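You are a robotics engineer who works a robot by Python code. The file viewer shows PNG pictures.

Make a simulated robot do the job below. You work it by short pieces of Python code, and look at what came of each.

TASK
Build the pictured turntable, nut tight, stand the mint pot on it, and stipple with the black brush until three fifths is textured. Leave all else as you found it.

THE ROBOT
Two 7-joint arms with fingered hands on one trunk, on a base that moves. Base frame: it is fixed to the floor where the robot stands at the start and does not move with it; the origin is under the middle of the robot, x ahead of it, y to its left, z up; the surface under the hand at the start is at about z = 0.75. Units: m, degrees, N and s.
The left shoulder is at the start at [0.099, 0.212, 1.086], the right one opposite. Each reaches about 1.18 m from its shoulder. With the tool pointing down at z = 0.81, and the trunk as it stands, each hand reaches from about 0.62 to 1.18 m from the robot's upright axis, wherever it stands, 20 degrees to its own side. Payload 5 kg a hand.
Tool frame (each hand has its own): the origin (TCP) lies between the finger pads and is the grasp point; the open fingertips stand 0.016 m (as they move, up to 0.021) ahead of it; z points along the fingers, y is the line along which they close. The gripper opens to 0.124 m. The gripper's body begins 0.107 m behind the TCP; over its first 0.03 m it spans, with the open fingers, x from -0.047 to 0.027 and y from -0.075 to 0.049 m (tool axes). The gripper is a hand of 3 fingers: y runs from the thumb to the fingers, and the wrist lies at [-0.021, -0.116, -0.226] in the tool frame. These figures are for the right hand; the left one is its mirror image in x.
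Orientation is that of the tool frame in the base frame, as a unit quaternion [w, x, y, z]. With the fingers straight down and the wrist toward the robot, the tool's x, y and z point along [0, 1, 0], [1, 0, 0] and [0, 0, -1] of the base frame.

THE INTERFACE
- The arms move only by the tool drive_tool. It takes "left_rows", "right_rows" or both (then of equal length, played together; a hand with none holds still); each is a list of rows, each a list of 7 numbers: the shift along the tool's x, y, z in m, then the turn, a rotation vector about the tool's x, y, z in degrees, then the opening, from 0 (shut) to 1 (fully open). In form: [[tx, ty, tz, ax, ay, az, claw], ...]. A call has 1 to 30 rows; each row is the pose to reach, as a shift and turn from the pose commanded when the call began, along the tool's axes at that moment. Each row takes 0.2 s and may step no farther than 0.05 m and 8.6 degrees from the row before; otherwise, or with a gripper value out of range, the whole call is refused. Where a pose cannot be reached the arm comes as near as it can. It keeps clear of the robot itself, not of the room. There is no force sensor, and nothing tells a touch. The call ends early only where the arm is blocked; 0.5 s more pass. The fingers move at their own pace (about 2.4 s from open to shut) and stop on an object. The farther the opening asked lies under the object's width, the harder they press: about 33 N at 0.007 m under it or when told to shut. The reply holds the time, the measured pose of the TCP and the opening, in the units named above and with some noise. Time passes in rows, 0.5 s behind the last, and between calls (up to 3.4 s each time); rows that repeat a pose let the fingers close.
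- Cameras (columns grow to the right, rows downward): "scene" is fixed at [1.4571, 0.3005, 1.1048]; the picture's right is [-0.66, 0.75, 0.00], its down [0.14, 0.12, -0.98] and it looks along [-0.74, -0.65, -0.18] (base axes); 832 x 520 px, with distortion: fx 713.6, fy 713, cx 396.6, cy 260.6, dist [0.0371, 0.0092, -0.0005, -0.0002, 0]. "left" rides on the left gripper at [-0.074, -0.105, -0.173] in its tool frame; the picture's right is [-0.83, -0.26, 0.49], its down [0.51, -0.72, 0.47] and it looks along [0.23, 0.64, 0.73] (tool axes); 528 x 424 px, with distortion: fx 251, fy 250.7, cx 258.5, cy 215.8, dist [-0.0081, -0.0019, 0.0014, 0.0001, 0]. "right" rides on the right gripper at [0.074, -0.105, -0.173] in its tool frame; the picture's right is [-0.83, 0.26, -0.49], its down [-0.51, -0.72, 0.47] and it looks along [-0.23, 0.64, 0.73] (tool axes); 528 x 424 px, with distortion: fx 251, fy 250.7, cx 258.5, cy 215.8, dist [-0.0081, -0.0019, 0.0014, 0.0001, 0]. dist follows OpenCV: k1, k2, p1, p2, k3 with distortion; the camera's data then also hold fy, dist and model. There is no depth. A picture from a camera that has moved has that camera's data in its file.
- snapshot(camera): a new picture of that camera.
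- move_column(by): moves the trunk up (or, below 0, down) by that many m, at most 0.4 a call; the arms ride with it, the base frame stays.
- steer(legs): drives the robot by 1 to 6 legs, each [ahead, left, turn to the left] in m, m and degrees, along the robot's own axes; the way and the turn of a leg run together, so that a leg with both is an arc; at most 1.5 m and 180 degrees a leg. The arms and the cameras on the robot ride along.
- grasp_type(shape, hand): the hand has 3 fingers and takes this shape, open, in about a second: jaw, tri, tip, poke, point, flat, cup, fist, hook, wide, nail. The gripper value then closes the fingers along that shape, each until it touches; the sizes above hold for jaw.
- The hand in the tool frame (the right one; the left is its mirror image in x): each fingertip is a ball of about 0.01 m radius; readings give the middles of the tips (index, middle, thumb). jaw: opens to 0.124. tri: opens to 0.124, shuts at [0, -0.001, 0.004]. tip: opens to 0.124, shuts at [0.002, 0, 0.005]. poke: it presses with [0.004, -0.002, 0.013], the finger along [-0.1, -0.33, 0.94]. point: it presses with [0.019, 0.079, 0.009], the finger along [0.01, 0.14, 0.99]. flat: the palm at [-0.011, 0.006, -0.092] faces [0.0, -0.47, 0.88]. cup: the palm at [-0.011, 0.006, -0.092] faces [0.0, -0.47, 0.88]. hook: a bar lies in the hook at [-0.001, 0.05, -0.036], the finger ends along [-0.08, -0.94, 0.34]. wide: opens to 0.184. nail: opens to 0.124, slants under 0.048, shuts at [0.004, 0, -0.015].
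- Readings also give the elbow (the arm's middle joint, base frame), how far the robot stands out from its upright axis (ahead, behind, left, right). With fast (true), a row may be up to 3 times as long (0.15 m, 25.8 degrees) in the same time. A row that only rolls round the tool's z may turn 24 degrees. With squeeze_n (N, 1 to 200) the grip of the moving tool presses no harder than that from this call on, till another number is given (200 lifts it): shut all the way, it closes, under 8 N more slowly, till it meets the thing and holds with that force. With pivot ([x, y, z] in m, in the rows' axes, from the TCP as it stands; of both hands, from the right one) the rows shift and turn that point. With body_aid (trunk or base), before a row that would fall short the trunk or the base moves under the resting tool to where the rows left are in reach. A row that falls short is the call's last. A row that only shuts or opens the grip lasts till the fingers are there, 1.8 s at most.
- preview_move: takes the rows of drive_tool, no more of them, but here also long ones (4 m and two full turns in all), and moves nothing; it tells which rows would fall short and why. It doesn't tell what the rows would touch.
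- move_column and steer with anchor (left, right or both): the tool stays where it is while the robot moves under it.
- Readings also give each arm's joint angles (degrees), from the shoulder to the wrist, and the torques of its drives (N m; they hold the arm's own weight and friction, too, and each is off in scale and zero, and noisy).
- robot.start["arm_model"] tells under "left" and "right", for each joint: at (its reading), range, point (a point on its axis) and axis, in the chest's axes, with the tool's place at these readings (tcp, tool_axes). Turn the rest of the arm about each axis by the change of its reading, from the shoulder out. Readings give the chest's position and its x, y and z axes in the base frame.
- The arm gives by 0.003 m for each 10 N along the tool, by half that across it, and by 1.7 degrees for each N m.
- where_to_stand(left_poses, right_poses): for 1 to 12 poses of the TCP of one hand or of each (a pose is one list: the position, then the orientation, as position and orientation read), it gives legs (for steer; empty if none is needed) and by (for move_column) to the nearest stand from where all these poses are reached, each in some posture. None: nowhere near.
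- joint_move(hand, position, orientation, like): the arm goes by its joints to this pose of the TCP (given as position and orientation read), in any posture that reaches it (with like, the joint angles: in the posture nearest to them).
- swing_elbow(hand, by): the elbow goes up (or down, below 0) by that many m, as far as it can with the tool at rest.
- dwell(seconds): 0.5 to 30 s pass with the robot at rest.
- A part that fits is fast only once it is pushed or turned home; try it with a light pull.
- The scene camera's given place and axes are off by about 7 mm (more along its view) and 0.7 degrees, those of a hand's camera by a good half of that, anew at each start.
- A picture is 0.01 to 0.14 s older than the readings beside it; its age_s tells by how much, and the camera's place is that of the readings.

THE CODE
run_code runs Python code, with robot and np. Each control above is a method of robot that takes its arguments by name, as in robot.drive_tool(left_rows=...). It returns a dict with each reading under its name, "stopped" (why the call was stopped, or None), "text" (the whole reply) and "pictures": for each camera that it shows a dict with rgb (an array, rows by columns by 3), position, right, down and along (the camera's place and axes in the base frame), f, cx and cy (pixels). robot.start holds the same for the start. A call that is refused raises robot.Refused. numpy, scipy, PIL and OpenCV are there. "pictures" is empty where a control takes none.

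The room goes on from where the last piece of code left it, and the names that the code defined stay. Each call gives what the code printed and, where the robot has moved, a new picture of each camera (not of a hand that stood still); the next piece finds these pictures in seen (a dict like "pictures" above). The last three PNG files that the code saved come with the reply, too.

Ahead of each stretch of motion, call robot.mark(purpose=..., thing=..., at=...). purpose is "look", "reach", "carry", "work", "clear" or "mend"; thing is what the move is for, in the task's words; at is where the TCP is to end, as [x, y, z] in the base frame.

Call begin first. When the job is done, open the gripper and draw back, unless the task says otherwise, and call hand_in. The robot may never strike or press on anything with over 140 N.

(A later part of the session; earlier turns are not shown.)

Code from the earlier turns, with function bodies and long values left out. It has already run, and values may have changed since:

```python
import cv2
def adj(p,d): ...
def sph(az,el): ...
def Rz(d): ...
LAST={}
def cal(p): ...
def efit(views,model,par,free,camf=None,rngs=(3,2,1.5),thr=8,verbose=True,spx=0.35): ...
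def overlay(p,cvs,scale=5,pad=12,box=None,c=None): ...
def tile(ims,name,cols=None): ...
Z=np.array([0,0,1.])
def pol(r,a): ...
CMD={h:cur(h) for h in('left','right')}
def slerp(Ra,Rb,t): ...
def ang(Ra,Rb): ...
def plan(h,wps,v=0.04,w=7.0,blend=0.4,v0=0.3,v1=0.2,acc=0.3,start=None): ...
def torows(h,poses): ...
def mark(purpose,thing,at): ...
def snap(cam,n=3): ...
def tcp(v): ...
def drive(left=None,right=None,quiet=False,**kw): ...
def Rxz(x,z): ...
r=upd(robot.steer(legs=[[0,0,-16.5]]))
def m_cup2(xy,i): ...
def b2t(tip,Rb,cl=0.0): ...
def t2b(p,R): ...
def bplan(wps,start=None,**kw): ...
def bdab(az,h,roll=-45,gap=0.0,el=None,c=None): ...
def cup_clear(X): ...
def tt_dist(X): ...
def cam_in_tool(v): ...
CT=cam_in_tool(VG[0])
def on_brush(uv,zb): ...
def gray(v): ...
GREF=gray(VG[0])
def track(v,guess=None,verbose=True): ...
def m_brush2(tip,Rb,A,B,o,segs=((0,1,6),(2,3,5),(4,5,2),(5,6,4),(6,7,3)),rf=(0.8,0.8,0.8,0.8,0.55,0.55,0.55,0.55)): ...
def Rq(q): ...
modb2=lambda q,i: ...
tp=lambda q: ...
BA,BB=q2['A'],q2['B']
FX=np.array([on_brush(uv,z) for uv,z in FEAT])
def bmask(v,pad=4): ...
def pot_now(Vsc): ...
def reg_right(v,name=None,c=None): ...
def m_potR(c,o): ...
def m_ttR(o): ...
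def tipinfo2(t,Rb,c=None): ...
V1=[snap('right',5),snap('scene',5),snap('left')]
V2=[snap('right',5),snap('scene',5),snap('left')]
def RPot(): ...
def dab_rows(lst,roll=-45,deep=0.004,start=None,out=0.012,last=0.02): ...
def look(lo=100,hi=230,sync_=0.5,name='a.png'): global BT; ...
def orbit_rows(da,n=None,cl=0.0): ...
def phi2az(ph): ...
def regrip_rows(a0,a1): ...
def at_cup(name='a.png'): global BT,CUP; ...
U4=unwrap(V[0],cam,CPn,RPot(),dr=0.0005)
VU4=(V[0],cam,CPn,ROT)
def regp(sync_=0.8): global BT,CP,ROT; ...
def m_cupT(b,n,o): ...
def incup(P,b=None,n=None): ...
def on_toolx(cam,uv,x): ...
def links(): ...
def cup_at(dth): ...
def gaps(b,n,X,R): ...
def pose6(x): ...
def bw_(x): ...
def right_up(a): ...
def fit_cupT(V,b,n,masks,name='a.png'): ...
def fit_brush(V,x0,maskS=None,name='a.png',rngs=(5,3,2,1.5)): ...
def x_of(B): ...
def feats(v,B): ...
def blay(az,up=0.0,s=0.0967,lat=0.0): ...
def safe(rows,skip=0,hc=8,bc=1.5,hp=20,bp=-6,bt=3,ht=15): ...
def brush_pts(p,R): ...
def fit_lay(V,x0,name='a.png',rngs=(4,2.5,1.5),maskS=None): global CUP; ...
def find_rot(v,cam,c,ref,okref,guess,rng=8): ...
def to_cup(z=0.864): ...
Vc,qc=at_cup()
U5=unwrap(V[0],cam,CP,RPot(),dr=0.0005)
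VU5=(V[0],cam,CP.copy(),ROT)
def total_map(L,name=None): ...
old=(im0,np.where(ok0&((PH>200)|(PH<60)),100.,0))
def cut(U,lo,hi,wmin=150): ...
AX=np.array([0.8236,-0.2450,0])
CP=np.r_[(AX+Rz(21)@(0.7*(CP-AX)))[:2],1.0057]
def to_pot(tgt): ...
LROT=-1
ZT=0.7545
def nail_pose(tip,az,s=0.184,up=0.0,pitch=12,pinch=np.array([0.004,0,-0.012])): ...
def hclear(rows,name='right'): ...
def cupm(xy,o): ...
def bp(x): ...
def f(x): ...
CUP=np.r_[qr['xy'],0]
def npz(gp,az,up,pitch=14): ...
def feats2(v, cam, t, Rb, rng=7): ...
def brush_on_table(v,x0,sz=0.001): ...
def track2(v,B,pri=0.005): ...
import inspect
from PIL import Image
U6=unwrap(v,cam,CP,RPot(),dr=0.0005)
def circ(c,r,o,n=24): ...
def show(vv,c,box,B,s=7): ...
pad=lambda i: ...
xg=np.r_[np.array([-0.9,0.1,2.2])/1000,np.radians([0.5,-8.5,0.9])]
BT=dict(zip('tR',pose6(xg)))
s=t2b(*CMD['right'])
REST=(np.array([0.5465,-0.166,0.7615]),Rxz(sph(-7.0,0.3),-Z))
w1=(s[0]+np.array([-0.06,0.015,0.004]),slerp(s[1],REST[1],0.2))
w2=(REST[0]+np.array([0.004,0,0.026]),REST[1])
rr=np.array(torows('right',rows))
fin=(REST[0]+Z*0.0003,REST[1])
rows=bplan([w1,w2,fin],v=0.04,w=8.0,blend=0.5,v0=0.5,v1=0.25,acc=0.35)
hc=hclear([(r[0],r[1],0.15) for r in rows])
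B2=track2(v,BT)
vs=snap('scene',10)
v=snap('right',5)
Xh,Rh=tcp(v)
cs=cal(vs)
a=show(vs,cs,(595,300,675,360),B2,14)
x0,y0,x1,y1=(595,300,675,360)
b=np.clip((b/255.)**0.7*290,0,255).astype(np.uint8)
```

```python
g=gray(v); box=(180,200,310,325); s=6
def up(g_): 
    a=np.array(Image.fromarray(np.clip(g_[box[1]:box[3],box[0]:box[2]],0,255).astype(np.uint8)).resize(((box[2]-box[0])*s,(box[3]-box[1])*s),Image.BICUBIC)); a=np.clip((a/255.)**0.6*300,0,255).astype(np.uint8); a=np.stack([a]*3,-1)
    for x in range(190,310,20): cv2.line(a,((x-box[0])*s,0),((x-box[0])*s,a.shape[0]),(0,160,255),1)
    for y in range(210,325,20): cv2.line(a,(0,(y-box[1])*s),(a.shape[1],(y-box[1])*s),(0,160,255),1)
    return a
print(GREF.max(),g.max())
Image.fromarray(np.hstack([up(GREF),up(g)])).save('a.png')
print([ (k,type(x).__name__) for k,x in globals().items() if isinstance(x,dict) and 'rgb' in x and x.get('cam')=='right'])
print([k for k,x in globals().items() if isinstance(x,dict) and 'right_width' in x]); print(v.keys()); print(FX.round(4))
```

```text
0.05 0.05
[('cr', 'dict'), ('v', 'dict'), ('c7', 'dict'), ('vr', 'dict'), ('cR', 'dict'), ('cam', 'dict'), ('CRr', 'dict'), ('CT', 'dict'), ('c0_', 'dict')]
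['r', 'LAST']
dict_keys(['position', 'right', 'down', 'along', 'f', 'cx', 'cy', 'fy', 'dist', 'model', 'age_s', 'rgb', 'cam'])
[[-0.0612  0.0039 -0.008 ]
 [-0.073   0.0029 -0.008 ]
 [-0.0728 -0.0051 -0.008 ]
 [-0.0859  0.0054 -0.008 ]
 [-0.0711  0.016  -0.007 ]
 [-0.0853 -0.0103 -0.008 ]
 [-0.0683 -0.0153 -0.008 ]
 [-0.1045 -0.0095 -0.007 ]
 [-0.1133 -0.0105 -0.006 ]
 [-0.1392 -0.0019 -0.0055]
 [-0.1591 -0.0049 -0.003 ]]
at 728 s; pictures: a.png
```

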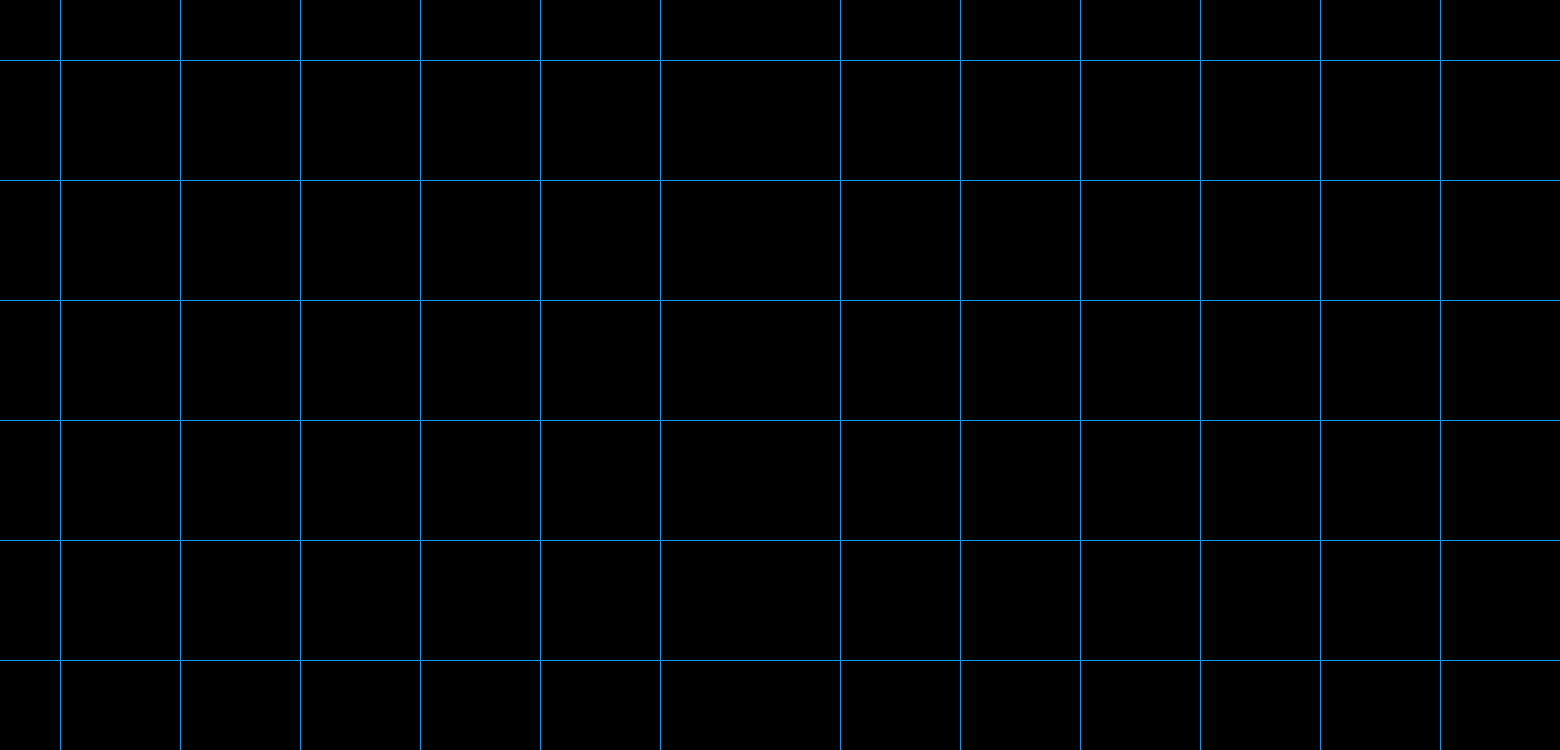

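```python
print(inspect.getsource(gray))
print(r['t'], r['right_width'], r['right_fingertips'])
c=[(k,x) for k,x in globals().items() if isinstance(x,dict) and 'rgb' in x and x.get('cam')=='right']
for k,x in c: print(k, np.round(x['position'],3), float(np.abs(gray(x)-GREF).mean()))
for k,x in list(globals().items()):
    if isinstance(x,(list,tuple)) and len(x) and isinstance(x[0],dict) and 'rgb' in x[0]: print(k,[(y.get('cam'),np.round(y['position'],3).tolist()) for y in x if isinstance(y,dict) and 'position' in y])
def up(x): 
    a=np.array(Image.fromarray(x['rgb'][box[1]:box[3],box[0]:box[2]]).resize(((box[2]-box[0])*s,(box[3]-box[1])*s),Image.BICUBIC)); a=np.clip((a/255.)**0.6*300,0,255).astype(np.uint8)
    for x in range(190,310,20): cv2.line(a,((x-box[0])*s,0),((x-box[0])*s,a.shape[0]),(0,160,255),1)
    for y in range(210,325,20): cv2.line(a,(0,(y-box[1])*s),(a.shape[1],(y-box[1])*s),(0,160,255),1)
    return a
best=min(c,key=lambda t:np.abs(gray(t[1])-GREF).mean()); print(best[0])
Image.fromarray(np.hstack([up(best[1]),up(v)])).save('a.png')
```

```text
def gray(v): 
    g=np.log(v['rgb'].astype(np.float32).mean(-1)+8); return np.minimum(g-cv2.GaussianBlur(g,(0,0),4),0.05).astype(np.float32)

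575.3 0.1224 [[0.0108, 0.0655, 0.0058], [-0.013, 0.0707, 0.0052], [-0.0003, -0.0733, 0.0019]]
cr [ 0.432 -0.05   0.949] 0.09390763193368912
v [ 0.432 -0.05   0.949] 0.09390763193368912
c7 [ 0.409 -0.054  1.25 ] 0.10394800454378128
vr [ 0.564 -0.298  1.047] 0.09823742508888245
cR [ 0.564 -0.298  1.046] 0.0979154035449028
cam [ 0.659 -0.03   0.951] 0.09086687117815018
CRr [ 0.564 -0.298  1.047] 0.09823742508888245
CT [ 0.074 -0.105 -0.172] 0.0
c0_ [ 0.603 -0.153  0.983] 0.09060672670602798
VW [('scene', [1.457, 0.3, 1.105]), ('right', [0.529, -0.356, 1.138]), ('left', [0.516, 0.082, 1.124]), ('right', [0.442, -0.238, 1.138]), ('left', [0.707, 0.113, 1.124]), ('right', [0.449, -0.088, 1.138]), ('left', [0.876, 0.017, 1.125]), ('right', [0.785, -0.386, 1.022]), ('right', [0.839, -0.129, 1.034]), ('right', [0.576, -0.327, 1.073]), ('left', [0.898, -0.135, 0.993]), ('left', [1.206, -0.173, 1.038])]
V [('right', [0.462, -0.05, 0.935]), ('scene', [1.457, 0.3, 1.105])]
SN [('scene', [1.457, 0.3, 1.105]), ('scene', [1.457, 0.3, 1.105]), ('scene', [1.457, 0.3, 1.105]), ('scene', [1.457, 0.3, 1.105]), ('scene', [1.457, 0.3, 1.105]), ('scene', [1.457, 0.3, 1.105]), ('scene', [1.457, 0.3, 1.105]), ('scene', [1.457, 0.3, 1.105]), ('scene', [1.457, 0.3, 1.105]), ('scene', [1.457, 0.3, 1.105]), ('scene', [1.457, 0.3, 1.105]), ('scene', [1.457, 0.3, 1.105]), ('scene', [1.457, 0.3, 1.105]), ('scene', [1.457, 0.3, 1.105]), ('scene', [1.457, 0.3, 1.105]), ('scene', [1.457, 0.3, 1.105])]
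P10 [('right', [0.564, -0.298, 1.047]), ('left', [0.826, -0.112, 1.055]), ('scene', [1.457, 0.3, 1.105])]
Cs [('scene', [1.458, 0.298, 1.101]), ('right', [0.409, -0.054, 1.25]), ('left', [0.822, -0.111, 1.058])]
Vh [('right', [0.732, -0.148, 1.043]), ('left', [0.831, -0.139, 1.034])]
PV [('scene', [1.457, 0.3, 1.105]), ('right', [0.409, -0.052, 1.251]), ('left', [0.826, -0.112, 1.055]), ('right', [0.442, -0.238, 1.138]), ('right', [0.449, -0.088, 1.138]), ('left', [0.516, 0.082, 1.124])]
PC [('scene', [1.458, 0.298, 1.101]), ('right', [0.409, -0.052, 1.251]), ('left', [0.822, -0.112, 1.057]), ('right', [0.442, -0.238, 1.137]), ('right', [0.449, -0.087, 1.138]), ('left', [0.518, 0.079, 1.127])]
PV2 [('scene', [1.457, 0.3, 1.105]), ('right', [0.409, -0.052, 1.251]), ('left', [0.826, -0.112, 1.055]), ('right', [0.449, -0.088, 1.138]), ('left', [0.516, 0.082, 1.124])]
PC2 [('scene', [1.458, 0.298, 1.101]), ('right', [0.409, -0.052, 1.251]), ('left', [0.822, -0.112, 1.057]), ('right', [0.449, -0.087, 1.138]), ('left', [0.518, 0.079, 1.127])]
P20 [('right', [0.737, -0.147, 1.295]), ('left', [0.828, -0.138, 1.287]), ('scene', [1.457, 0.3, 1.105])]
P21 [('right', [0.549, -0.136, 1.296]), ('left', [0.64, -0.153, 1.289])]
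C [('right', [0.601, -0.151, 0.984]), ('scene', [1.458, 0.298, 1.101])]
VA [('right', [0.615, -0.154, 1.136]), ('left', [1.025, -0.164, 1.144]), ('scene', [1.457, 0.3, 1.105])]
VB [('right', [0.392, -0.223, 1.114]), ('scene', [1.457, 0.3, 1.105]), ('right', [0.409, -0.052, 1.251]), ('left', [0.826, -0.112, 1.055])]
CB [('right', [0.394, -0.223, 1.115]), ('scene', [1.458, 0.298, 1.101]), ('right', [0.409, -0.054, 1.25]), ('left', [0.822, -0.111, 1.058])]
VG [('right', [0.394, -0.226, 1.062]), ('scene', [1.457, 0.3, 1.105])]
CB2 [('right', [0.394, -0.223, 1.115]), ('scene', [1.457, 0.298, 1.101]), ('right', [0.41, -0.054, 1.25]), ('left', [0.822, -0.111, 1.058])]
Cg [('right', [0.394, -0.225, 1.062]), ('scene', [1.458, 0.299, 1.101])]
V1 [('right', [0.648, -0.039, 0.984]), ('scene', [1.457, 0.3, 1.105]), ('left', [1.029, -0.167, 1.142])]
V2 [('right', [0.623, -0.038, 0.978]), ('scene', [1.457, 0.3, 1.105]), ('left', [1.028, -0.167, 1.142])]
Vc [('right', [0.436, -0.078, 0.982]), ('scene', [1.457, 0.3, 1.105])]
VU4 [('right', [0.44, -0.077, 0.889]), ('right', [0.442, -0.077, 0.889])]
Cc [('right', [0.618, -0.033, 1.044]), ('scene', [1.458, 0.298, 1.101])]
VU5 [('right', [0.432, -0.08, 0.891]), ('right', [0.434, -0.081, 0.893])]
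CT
at 728 s; pictures: a.png
```

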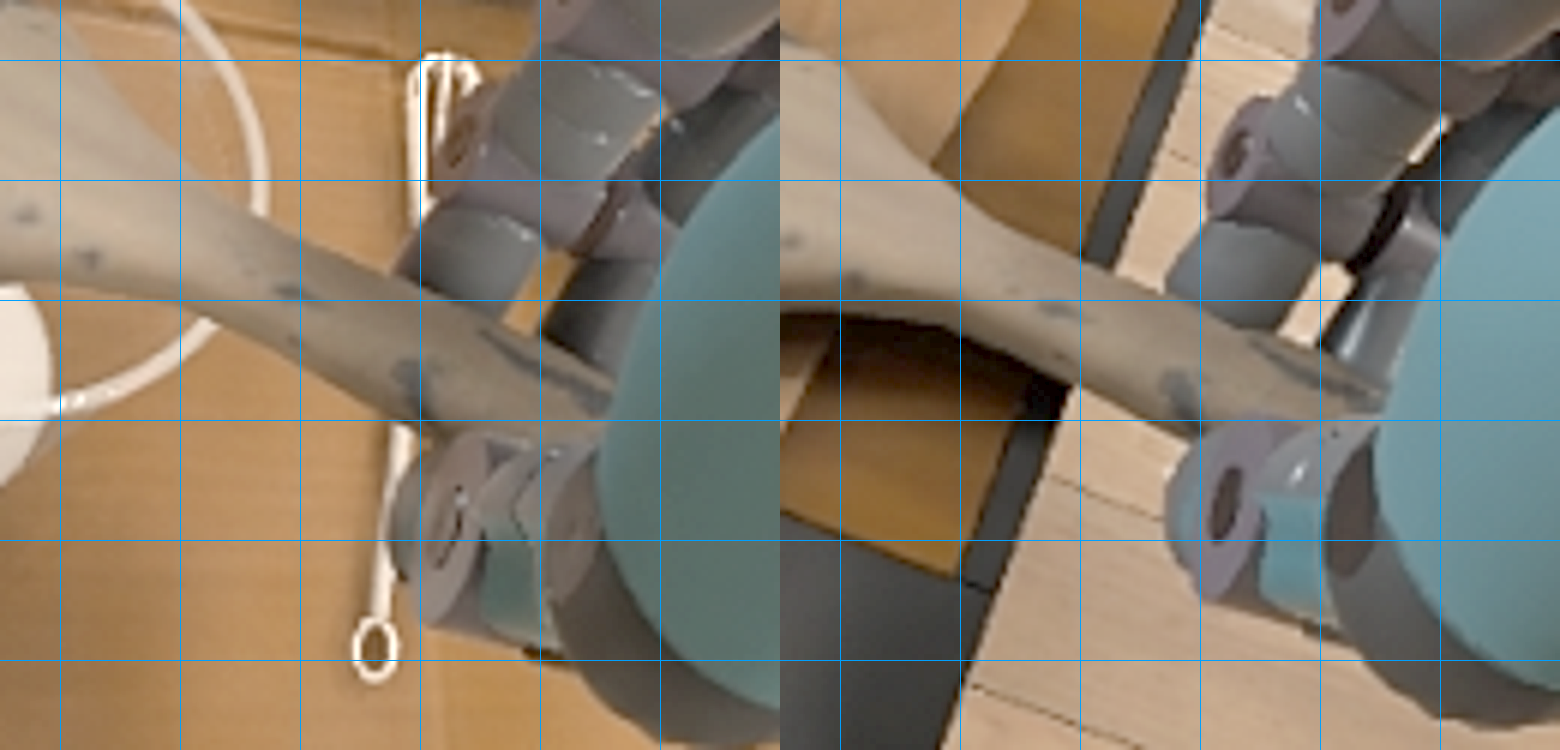

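```python
import linecache,re
ks=sorted([k for k in linecache.cache if re.match(r'code\d+$',k)],key=lambda k:int(k[4:]))
print(len(ks),ks[0],ks[-1])
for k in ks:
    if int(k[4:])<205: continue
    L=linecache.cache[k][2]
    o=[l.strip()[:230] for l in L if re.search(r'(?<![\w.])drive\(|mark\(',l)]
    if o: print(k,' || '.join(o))
```

```text
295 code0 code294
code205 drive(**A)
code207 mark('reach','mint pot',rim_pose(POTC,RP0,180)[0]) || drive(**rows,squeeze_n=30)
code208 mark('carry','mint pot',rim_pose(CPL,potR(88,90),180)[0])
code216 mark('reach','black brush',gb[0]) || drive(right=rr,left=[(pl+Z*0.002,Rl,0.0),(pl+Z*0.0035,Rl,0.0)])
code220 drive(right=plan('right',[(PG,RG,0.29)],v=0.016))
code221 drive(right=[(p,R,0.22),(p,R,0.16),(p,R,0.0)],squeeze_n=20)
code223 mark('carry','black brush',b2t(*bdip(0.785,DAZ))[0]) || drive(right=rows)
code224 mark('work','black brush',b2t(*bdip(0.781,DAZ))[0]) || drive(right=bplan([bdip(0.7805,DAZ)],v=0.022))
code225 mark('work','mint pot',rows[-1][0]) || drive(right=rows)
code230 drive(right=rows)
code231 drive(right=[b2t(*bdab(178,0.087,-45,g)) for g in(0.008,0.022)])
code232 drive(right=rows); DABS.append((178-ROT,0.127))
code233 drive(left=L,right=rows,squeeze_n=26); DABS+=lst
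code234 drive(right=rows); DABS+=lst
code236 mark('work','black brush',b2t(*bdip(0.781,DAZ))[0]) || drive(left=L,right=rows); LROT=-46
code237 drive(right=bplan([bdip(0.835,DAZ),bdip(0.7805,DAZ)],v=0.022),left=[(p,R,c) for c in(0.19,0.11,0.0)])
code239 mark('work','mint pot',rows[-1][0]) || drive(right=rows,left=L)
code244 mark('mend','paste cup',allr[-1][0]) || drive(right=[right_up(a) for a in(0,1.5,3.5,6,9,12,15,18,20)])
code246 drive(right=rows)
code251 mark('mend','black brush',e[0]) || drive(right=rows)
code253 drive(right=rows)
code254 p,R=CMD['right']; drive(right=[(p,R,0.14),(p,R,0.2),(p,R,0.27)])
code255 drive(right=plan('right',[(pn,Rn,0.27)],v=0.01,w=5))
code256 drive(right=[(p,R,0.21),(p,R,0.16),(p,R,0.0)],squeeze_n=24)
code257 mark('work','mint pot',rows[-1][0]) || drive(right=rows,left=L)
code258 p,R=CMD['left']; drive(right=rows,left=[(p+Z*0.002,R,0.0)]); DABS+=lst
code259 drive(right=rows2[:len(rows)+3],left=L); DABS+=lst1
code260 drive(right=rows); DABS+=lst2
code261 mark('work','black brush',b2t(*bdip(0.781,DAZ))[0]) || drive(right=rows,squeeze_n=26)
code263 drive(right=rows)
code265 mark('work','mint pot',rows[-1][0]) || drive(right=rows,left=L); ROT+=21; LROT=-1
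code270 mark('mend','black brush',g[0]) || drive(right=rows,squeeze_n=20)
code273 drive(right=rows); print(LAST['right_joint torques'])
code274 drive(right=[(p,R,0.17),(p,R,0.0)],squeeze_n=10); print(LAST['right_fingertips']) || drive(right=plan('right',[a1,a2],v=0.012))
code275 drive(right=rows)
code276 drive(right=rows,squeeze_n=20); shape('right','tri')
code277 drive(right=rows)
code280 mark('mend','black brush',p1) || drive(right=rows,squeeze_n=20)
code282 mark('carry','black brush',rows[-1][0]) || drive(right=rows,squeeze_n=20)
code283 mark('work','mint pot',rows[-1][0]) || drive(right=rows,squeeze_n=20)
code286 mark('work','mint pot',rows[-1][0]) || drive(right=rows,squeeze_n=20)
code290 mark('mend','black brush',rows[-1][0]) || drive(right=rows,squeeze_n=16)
at 728 s; pictures: none, as the robot has not moved
```

```python
s=4; box=(200,205,300,320)
L=[('ref',CT),('V1',V1[0]),('V2',V2[0]),('Vc',Vc[0]),('VU4',VU4[0]),('VU5',VU5[0]),('VU5b',VU5[1]),('now',v)]
ims=[]
for n,x in L:
    a=up(x); cv2.putText(a,n,(5,20),0,0.7,(255,0,0),2); ims.append(a)
    best=None
    for pv in(0,-4,-8,4):
      for yw in(0,-4,4):
        B=dict(zip('tR',pose6(np.r_[0,0,0,0,np.radians(pv),np.radians(yw)])))
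        M,Wt=feats2(x,CT,B['t'],B['R'],8)
        if best is None or Wt.sum()>best[0]: best=(Wt.sum(),B)
    print(n,end=' '); track2(x,best[1])
Image.fromarray(np.vstack([np.hstack(ims[:4]),np.hstack(ims[4:])])).save('a.png')
```

```text
ref in hand [-0. -0. -0.] [0. 0. 0.] res 0.01 n 11 sd [0.  0.2 0.3 0.5 0.3 0.2]
V1 in hand [-0.2  0.1  0.6] [ 0.6 -2.2 -0.4] res 0.1 n 10 sd [0.1 0.3 0.6 0.9 0.5 0.3]
V2 in hand [0.2 0.1 0.3] [ 0.6 -2.5 -0.5] res 0.1 n 10 sd [0.1 0.3 0.6 0.9 0.5 0.3]
Vc in hand [-1.3  1.   3.1] [-1.1 -6.   0.5] res 0.16 n 10 sd [0.1 0.6 1.  1.  0.8 0.4]
VU4 in hand [ 1.1 -0.2  0. ] [ 0.2 -3.5 -0.1] res 0.13 n 9 sd [0.1 0.6 1.  0.9 0.7 0.4]
VU5 in hand [-1.6 -0.2  4.1] [-0.3 -4.4  0.5] res 0.15 n 9 sd [0.1 0.7 1.1 1.3 0.8 0.5]
VU5b in hand [-1.6 -0.2  4.1] [-0.3 -4.4  0.5] res 0.15 n 9 sd [0.1 0.7 1.1 1.3 0.8 0.5]
now in hand [-0.5 -0.2  2. ] [-1.5 -8.4  2.3] res 0.12 n 11 sd [0.2 0.5 0.9 0.9 0.7 0.4]
at 728 s; pictures: a.png
```

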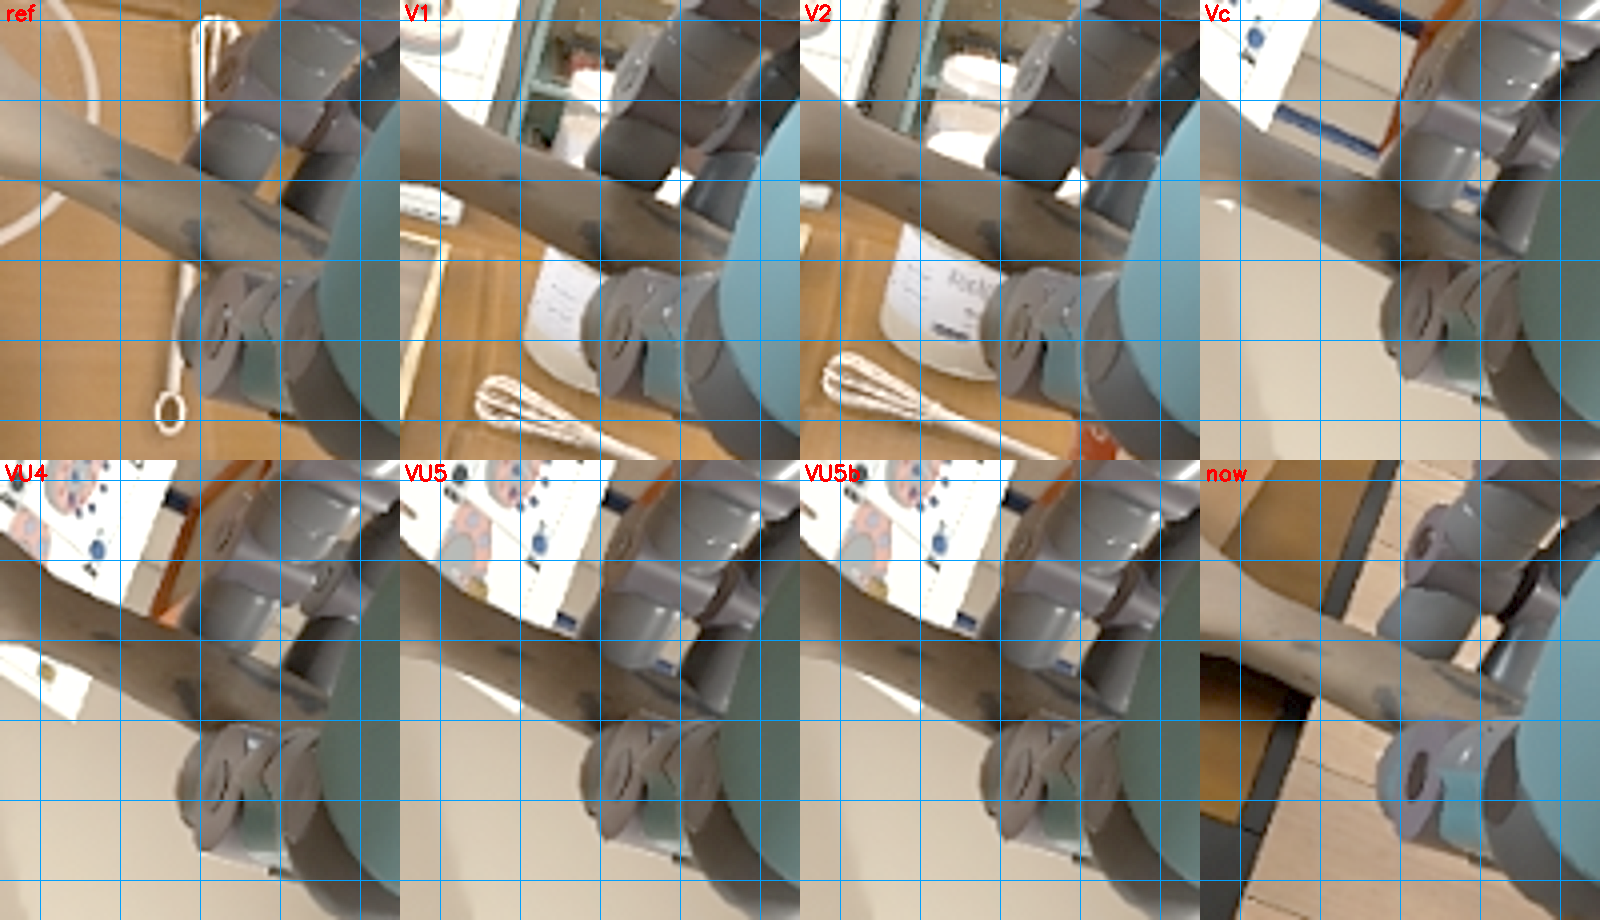

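```python
Bnow=dict(zip('tR',pose6(np.r_[np.array([-0.6,-0.1,2.1])/1000,np.radians([-1.4,-8.2,2.2])])))
BT=Bnow; tw,Rw=t2b(*CMD['right']); print(tw,Rw.round(3))
pin=tw-Rw[:,0]*0.175; azw=np.degrees(np.arctan2(Rw[1,0],Rw[0,0])); print(pin,azw)
Rw2=Rxz(sph(azw,0.0),-Z); tw2=pin+Rw2[:,0]*0.175
BT=dict(zip('tR',pose6(np.r_[np.array([0,0,-1.6])/1000,np.radians([0,1.0,1.0])])))
pn,Rn,_=b2t(tw2,Rw2); p,R=CMD['right']; print(p,pn,ang(R,Rn))
rows=[(p,R,0.14),(p,R,0.2)]+[(p+(pn-p)*k,slerp(R,Rn,k),c) for k,c in((0.25,0.26),(0.65,0.28),(1,0.28))]
print(hclear(rows))
assert hclear(rows).min()>3
mark('mend','black brush',pn)
drive(right=rows,squeeze_n=20)
v=snap('right',5); vs=snap('scene',8)
B2=track2(v,BT); Xh,Rh=tcp(v); print(Xh, Xh+Rh@B2['t'], (Rh@B2['R']).round(3))
cs=cal(vs); ft=np.array(LAST['right_fingertips']); print(ft*1000,LAST['right_width'])
Image.fromarray(show(vs,cs,(595,300,675,360),B2,14)).save('a.png')
```

```text
[ 0.5462 -0.1702  0.7626] [[ 0.989 -0.147  0.004]
 [-0.147 -0.989 -0.032]
 [ 0.009  0.031 -0.999]]
[ 0.3731 -0.1445  0.761 ] -8.435126174310794
[ 0.3728 -0.1443  0.7655] [ 0.3731 -0.1442  0.7618] 9.861451189165296
[[104. 103. 100.  96.  91.]
 [335. 335. 327. 315. 304.]
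 [346. 346. 338. 324. 312.]
 [  9.   9.   9.   9.   9.]]
t=731.2 right at [ 0.3704 -0.142   0.7598] err mm [-2.7  2.2 -2. ] deg [ 0.   0.1 -0.1] w 0.033 q [ 68.  56. -79. 107.  26. -60.  72.] el [0.08 0.27 1.12]
in hand [ 0.4  0.9 -2.7] [-4.8  0.4  0.4] res 0.16 n 11 sd [0.1 0.3 0.6 0.9 0.5 0.3]
[ 0.371  -0.142   0.7613] [ 0.5446 -0.1671  0.7594] [[ 0.991 -0.135 -0.024]
 [-0.137 -0.987 -0.079]
 [-0.013  0.082 -0.997]]
[[ 12.   26.7   4.6]
 [-13.3  27.4   5.2]
 [  0.1 -28.1   4. ]] 0.033
at 731 s; pictures: scene, right, a.png
```

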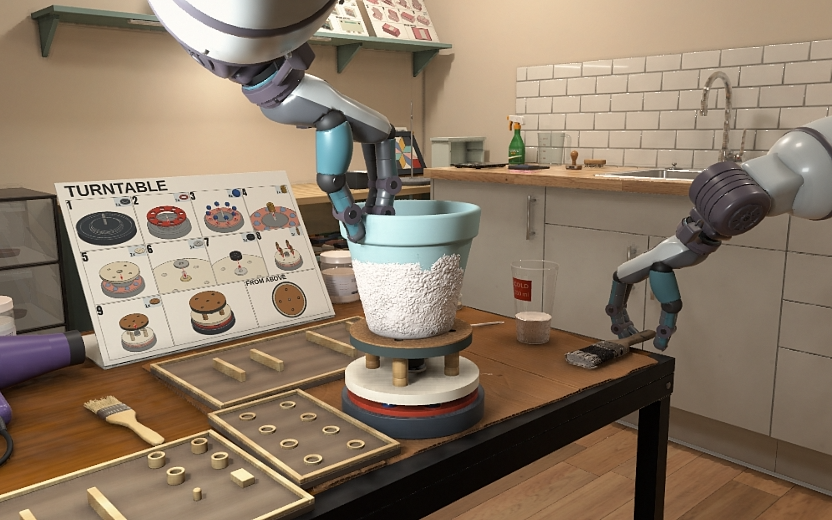

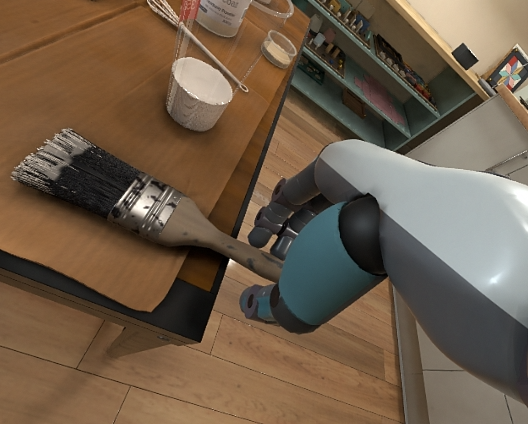

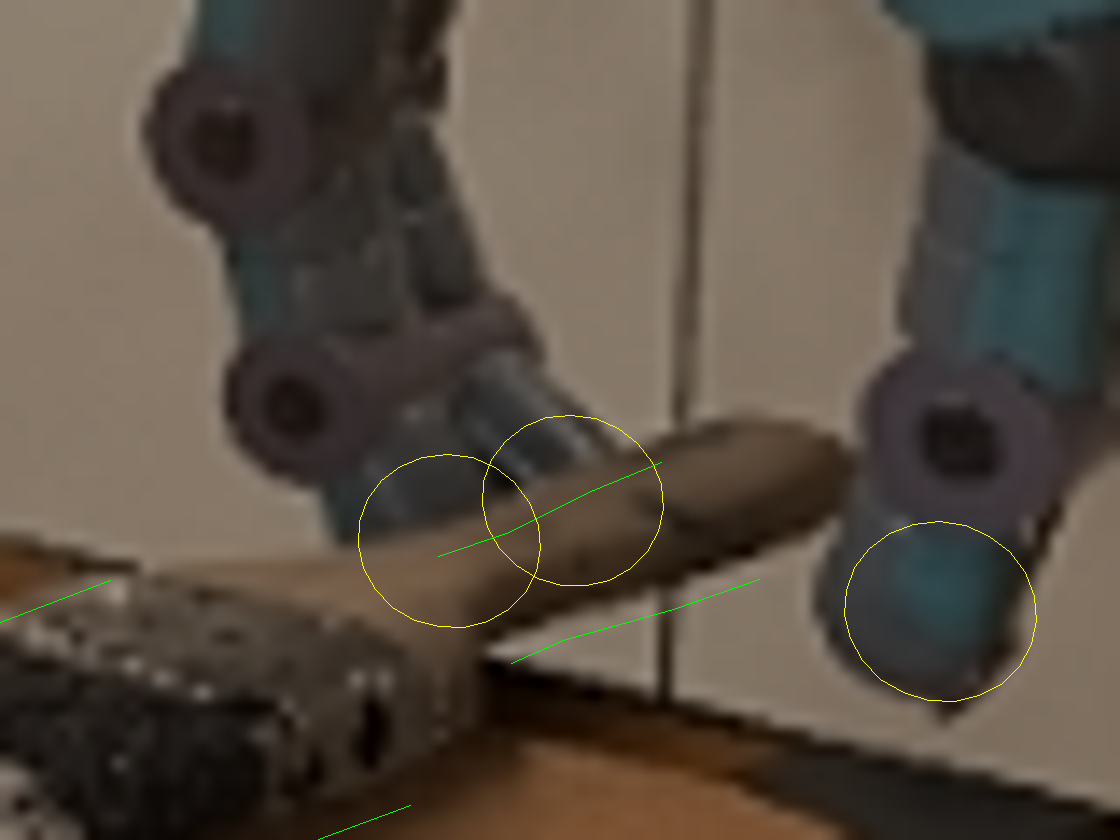

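```python
U6c=cut(U6,30,80,100)
U5c=cut(U5,80,140,100)
_=total_map([old,cut(U4,135,206,110),U5c,U6c],'a.png')
```

```text
textured (wall, body) (np.float64(0.6), np.float64(0.696)) unseen (np.float64(0.021), np.float64(0.029))
at 731 s; pictures: a.png
```

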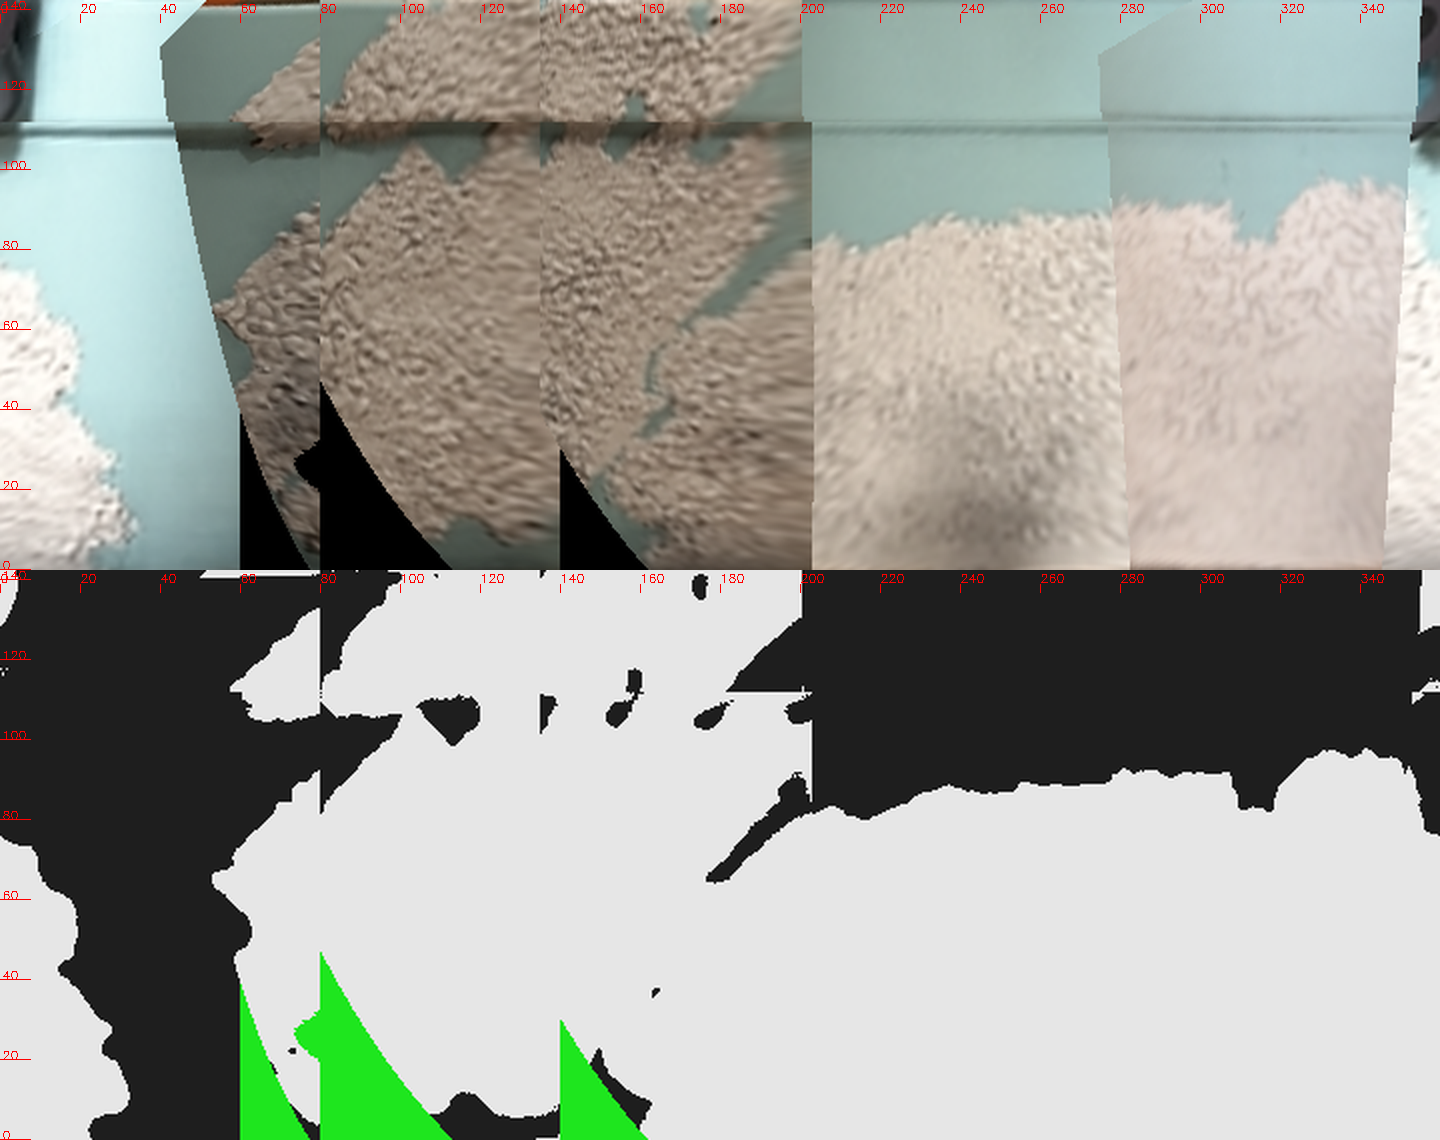

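```python
p,R=CMD['right']
p1=p+R@np.array([0,0.0006,-0.001])
rows=[(p1,R,0.21),(p1,R,0.15),(p1,R,0.0)]
drive(right=rows,squeeze_n=18)
v=snap('right',5); vs=snap('scene',8)
B2=track2(v,dict(zip('tR',pose6(np.r_[np.array([0,0,-1.6])/1000,np.radians([-2,0.4,0.5])])))); Xh,Rh=tcp(v); print(Xh, Xh+Rh@B2['t'], (Rh@B2['R']).round(3))
cs=cal(vs); ft=np.array(LAST['right_fingertips']); print(ft*1000,LAST['right_width'])
Image.fromarray(show(vs,cs,(595,300,675,360),B2,14)).save('a.png')
```

```text
t=733.1 right at [ 0.3715 -0.143   0.7633] err mm [-1.5  1.8  0.5] deg [ 0.   0.1 -0.1] w 0.019 q [ 68.  56. -79. 107.  26. -61.  72.] el [0.08 0.27 1.12]
in hand [-0.2  1.2 -1.6] [-5.  -0.2  0.5] res 0.15 n 11 sd [0.1 0.4 0.6 1.  0.5 0.3]
[ 0.3713 -0.1432  0.764 ] [ 0.5443 -0.1683  0.7593] [[ 0.991 -0.133 -0.034]
 [-0.135 -0.987 -0.083]
 [-0.022  0.087 -0.996]]
[[ 11.6  18.    4. ]
 [-12.8  18.    2.8]
 [ -0.5 -15.4   3.4]] 0.019
at 733 s; pictures: scene, right, a.png
```

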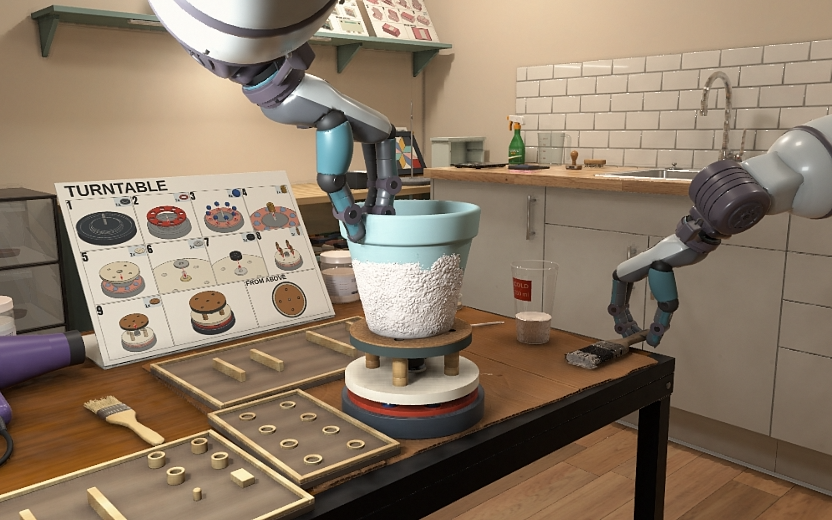

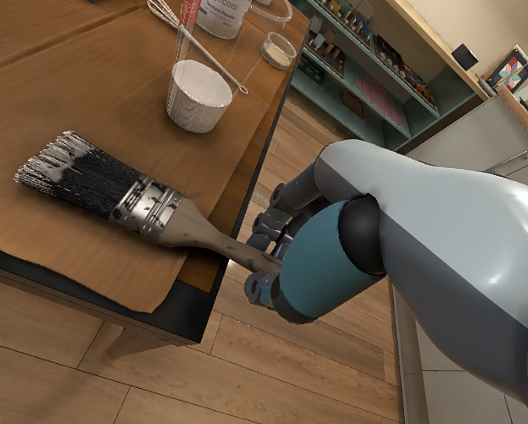

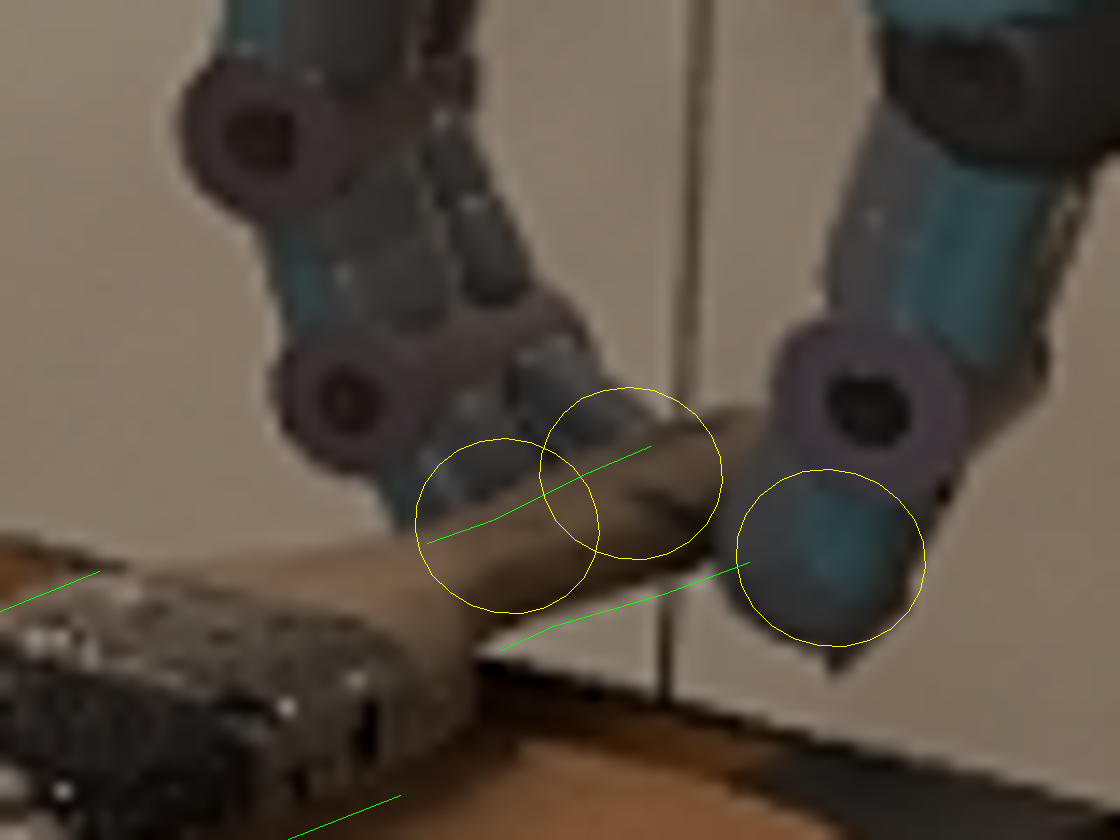

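```python
BT=B2
DA=23
CPold=CP.copy(); CP=AX*np.array([1,1,0])+Rz(DA)@((CP-AX)*np.array([1,1,0]))+Z*CP[2]; print(CPold,CP,AX)
ROT=104.7+DA
s=t2b(*CMD['right'])
tgt=bdab(phi2az(47),0.129,-45,0.02)
w1=(s[0]+np.array([0,0.0,0.05]),s[1])
w2=(np.array([0.60,-0.175,0.93]),slerp(s[1],tgt[1],0.45))
pre=(tgt[0]-tgt[1][:,0]*0.03,tgt[1])
rows=bplan([w1,w2,pre,tgt],v=0.03,w=7.5,blend=0.4)
safe(rows,skip=3)
L=orbit_rows(DA,n=8); assert 'every row' in robot.preview_move(left_rows=torows('left',L))['text']
L=L+[L[-1]]*(len(rows)-len(L))
mark('work','mint pot',rows[-1][0])
drive(right=rows,left=L,squeeze_n=18); LROT+=DA
v,cam,vs,qq=regp(); track2(v,BT)
print(np.array(LAST['right_fingertips'])*1000,LAST['right_width'])
```

```text
[ 0.8299 -0.2437  1.0057] [ 0.8289 -0.2413  1.0057] [ 0.8236 -0.245   0.    ]
14 {'hand-cup': 77.0, 'brush-cup': 64.0, 'hand-pot': 172.0, 'brush-pot': 19.0, 'brush-tt': 111.0, 'hand-table': 58.0}
t=736.5 left at [ 0.9006 -0.2161  0.9923] err mm [2.7 1.1 1.6] deg [-0.2  0.  -0.1] w 0.0026 q [ 99.  64. -91.  98. -64.  45. 132.] el [1.29 0.18 1.28]
t=736.5 right at [ 0.5539 -0.2032  0.9791] err mm [-1.3  1.5  1.3] deg [-0.2 -0.2 -0. ] w 0.0002 q [ 68.  42. -76. 122. -17. -79.  90.] el [0.15 0.2  1.08]
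fit: [('scene', 177, 192, 0.39)]
rim centre [ 0.8312 -0.2422  1.0064] tilt deg [0.04 0.05] axis [ 0.8252 -0.2451] foot-seat mm [5.9 2.8 4.1]
brush in hand: shift mm [ 2.1 -0.1  0.8] turn deg [-3.   6.2 -0.9] tip [175.8 -10.7 -15.5] res px 0.48 n 4
fit: [('right', 24, 254, 0.23)]
tip az [156.1 164.2 172.5] h [123.2 137.6 152. ] gap [26.5 22.9 21.5] axis az/el 357.9 8.3
true-cmd [-0.3 -0.1 -0.8]
rot 127.7 (0.0229, 124.2)
in hand [4.8 5.1 1.1] [-1.4  6.4 -5. ] res 0.2 n 4 sd [0.5 1.3 1.8 2.7 2.6 1.6]
[[ 13.    5.6   4.2]
 [-12.9   3.9   3.8]
 [ -0.4  -2.4   1.6]] 0.0002
at 737 s; pictures: scene, right, left
```

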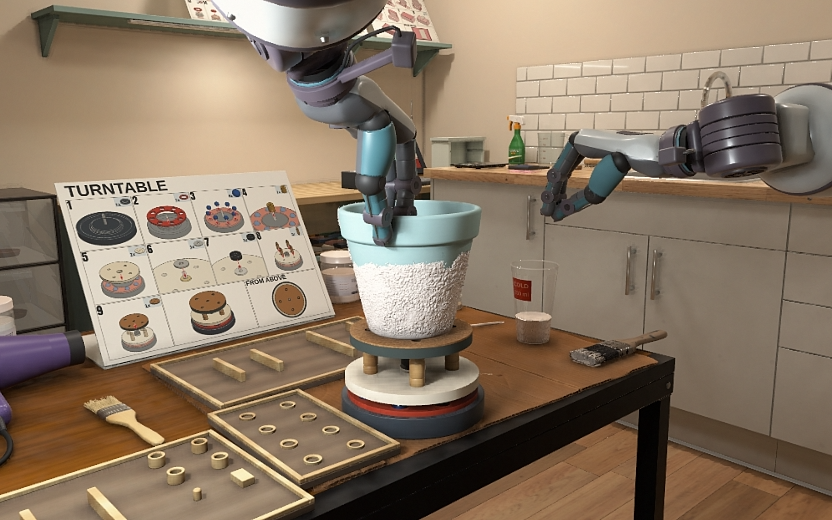

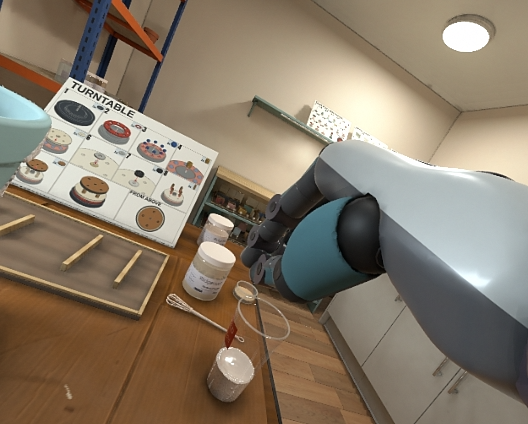

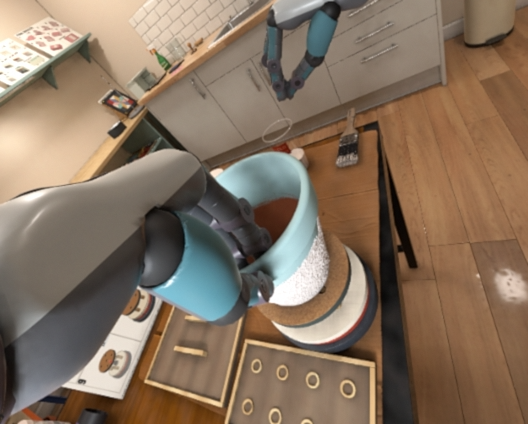

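```python
V=[snap('scene',8),snap('left',6)]; C=[cal(x) for x in V]
x0=np.array([0.535,-0.160,0.761,-9,-1,0])
t,Rb=bp(x0)
tile([overlay(x,m_brush2(t,Rb,BA,BB,c['position'])+m_cup2(CUP,0)[1:],780,pad=20,c=c) for x,c in zip(V,C)],'a.png')
```

```text
at 740 s; pictures: a.png
```

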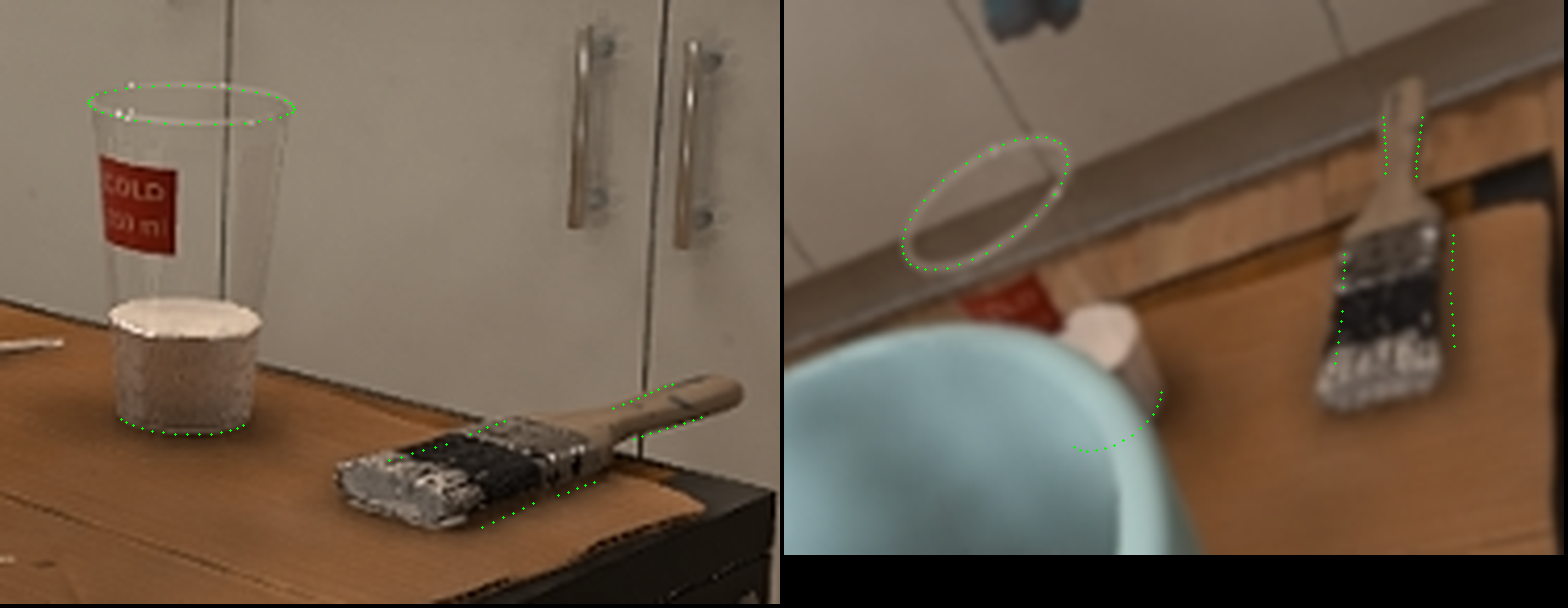

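```python
def tipline(t,Rb): return [('l',t+Rb[:,1]*-0.018+Rb[:,2]*0.006,t+Rb[:,1]*0.018+Rb[:,2]*0.006,0.0,4)]
def modb(q,i):
    t,Rb=bp(q['x']); return m_brush2(t,Rb,BA,BB,C[i]['position'])+m_cup2(CUP,0)[1:2]
q=efit(V,modb,dict(x=np.array([0.532,-0.166,0.762,-11,-1,0]),dv=np.zeros((2,6))),dict(x=[.004,.004,.002,2,1,1],dv=[[.001]*3+[.0007]*3,[.001]*3+[.001]*3]),camf=lambda q,i:adj(C[i],q['dv'][i]),rngs=(3,2,1.5),thr=5)
print(q['x'].round(4),q['_sd']['x'].round(4)); XB=q['x'].copy()
tile([overlay(x,modb(q,i)[:10]+tipline(*bp(XB)),780,pad=12,c=c) for i,(x,c) in enumerate(zip(V,q['_cams']))],'a.png')
t,Rb=bp(XB); SG=0.074
gp=t-Rb[:,0]*SG; Rg=Rxz(pol(1,XB[3]),-Z); print(gp)
hov=(np.r_[gp[:2],0.805],Rg,0.56)
p,R=CMD['right']
rows=plan('right',[(np.array([0.48,-0.145,0.90]),slerp(R,Rg,0.75),0.4),hov],v=0.035,w=7.5,blend=0.5)
print(hclear(rows)); print(hclear([(np.r_[gp[:2],0.769],Rg,0.56)]))
print(robot.preview_move(right_rows=torows('right',rows))['text'])
```

```text
fit: [('scene', 76, 94, 0.2), ('left', 84, 94, 0.12)]
[ 0.5335 -0.1644  0.7621 -9.4256  0.0971 -0.2022] [0.0028 0.001  0.0008 0.3004 0.2942 0.8657]
[ 0.4605 -0.1523  0.762 ]
[[ 99.  91.  79.  68.  60.  50.  37.  29.  28.  28.]
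 [179. 190. 204. 216. 225. 229. 228. 226. 226. 227.]
 [214. 219. 227. 238. 249. 257. 258. 260. 258. 256.]
 [196. 185. 168. 152. 135. 110.  80.  56.  41.  35.]]
[[ 31.]
 [231.]
 [243.]
 [ -1.]]
every row is in reach
right fingertips at the last pose, as now bent (base frame): [[0.472, -0.159, 0.801], [0.446, -0.152, 0.802], [0.46, -0.148, 0.804]]
at 742 s; pictures: scene, a.png
```

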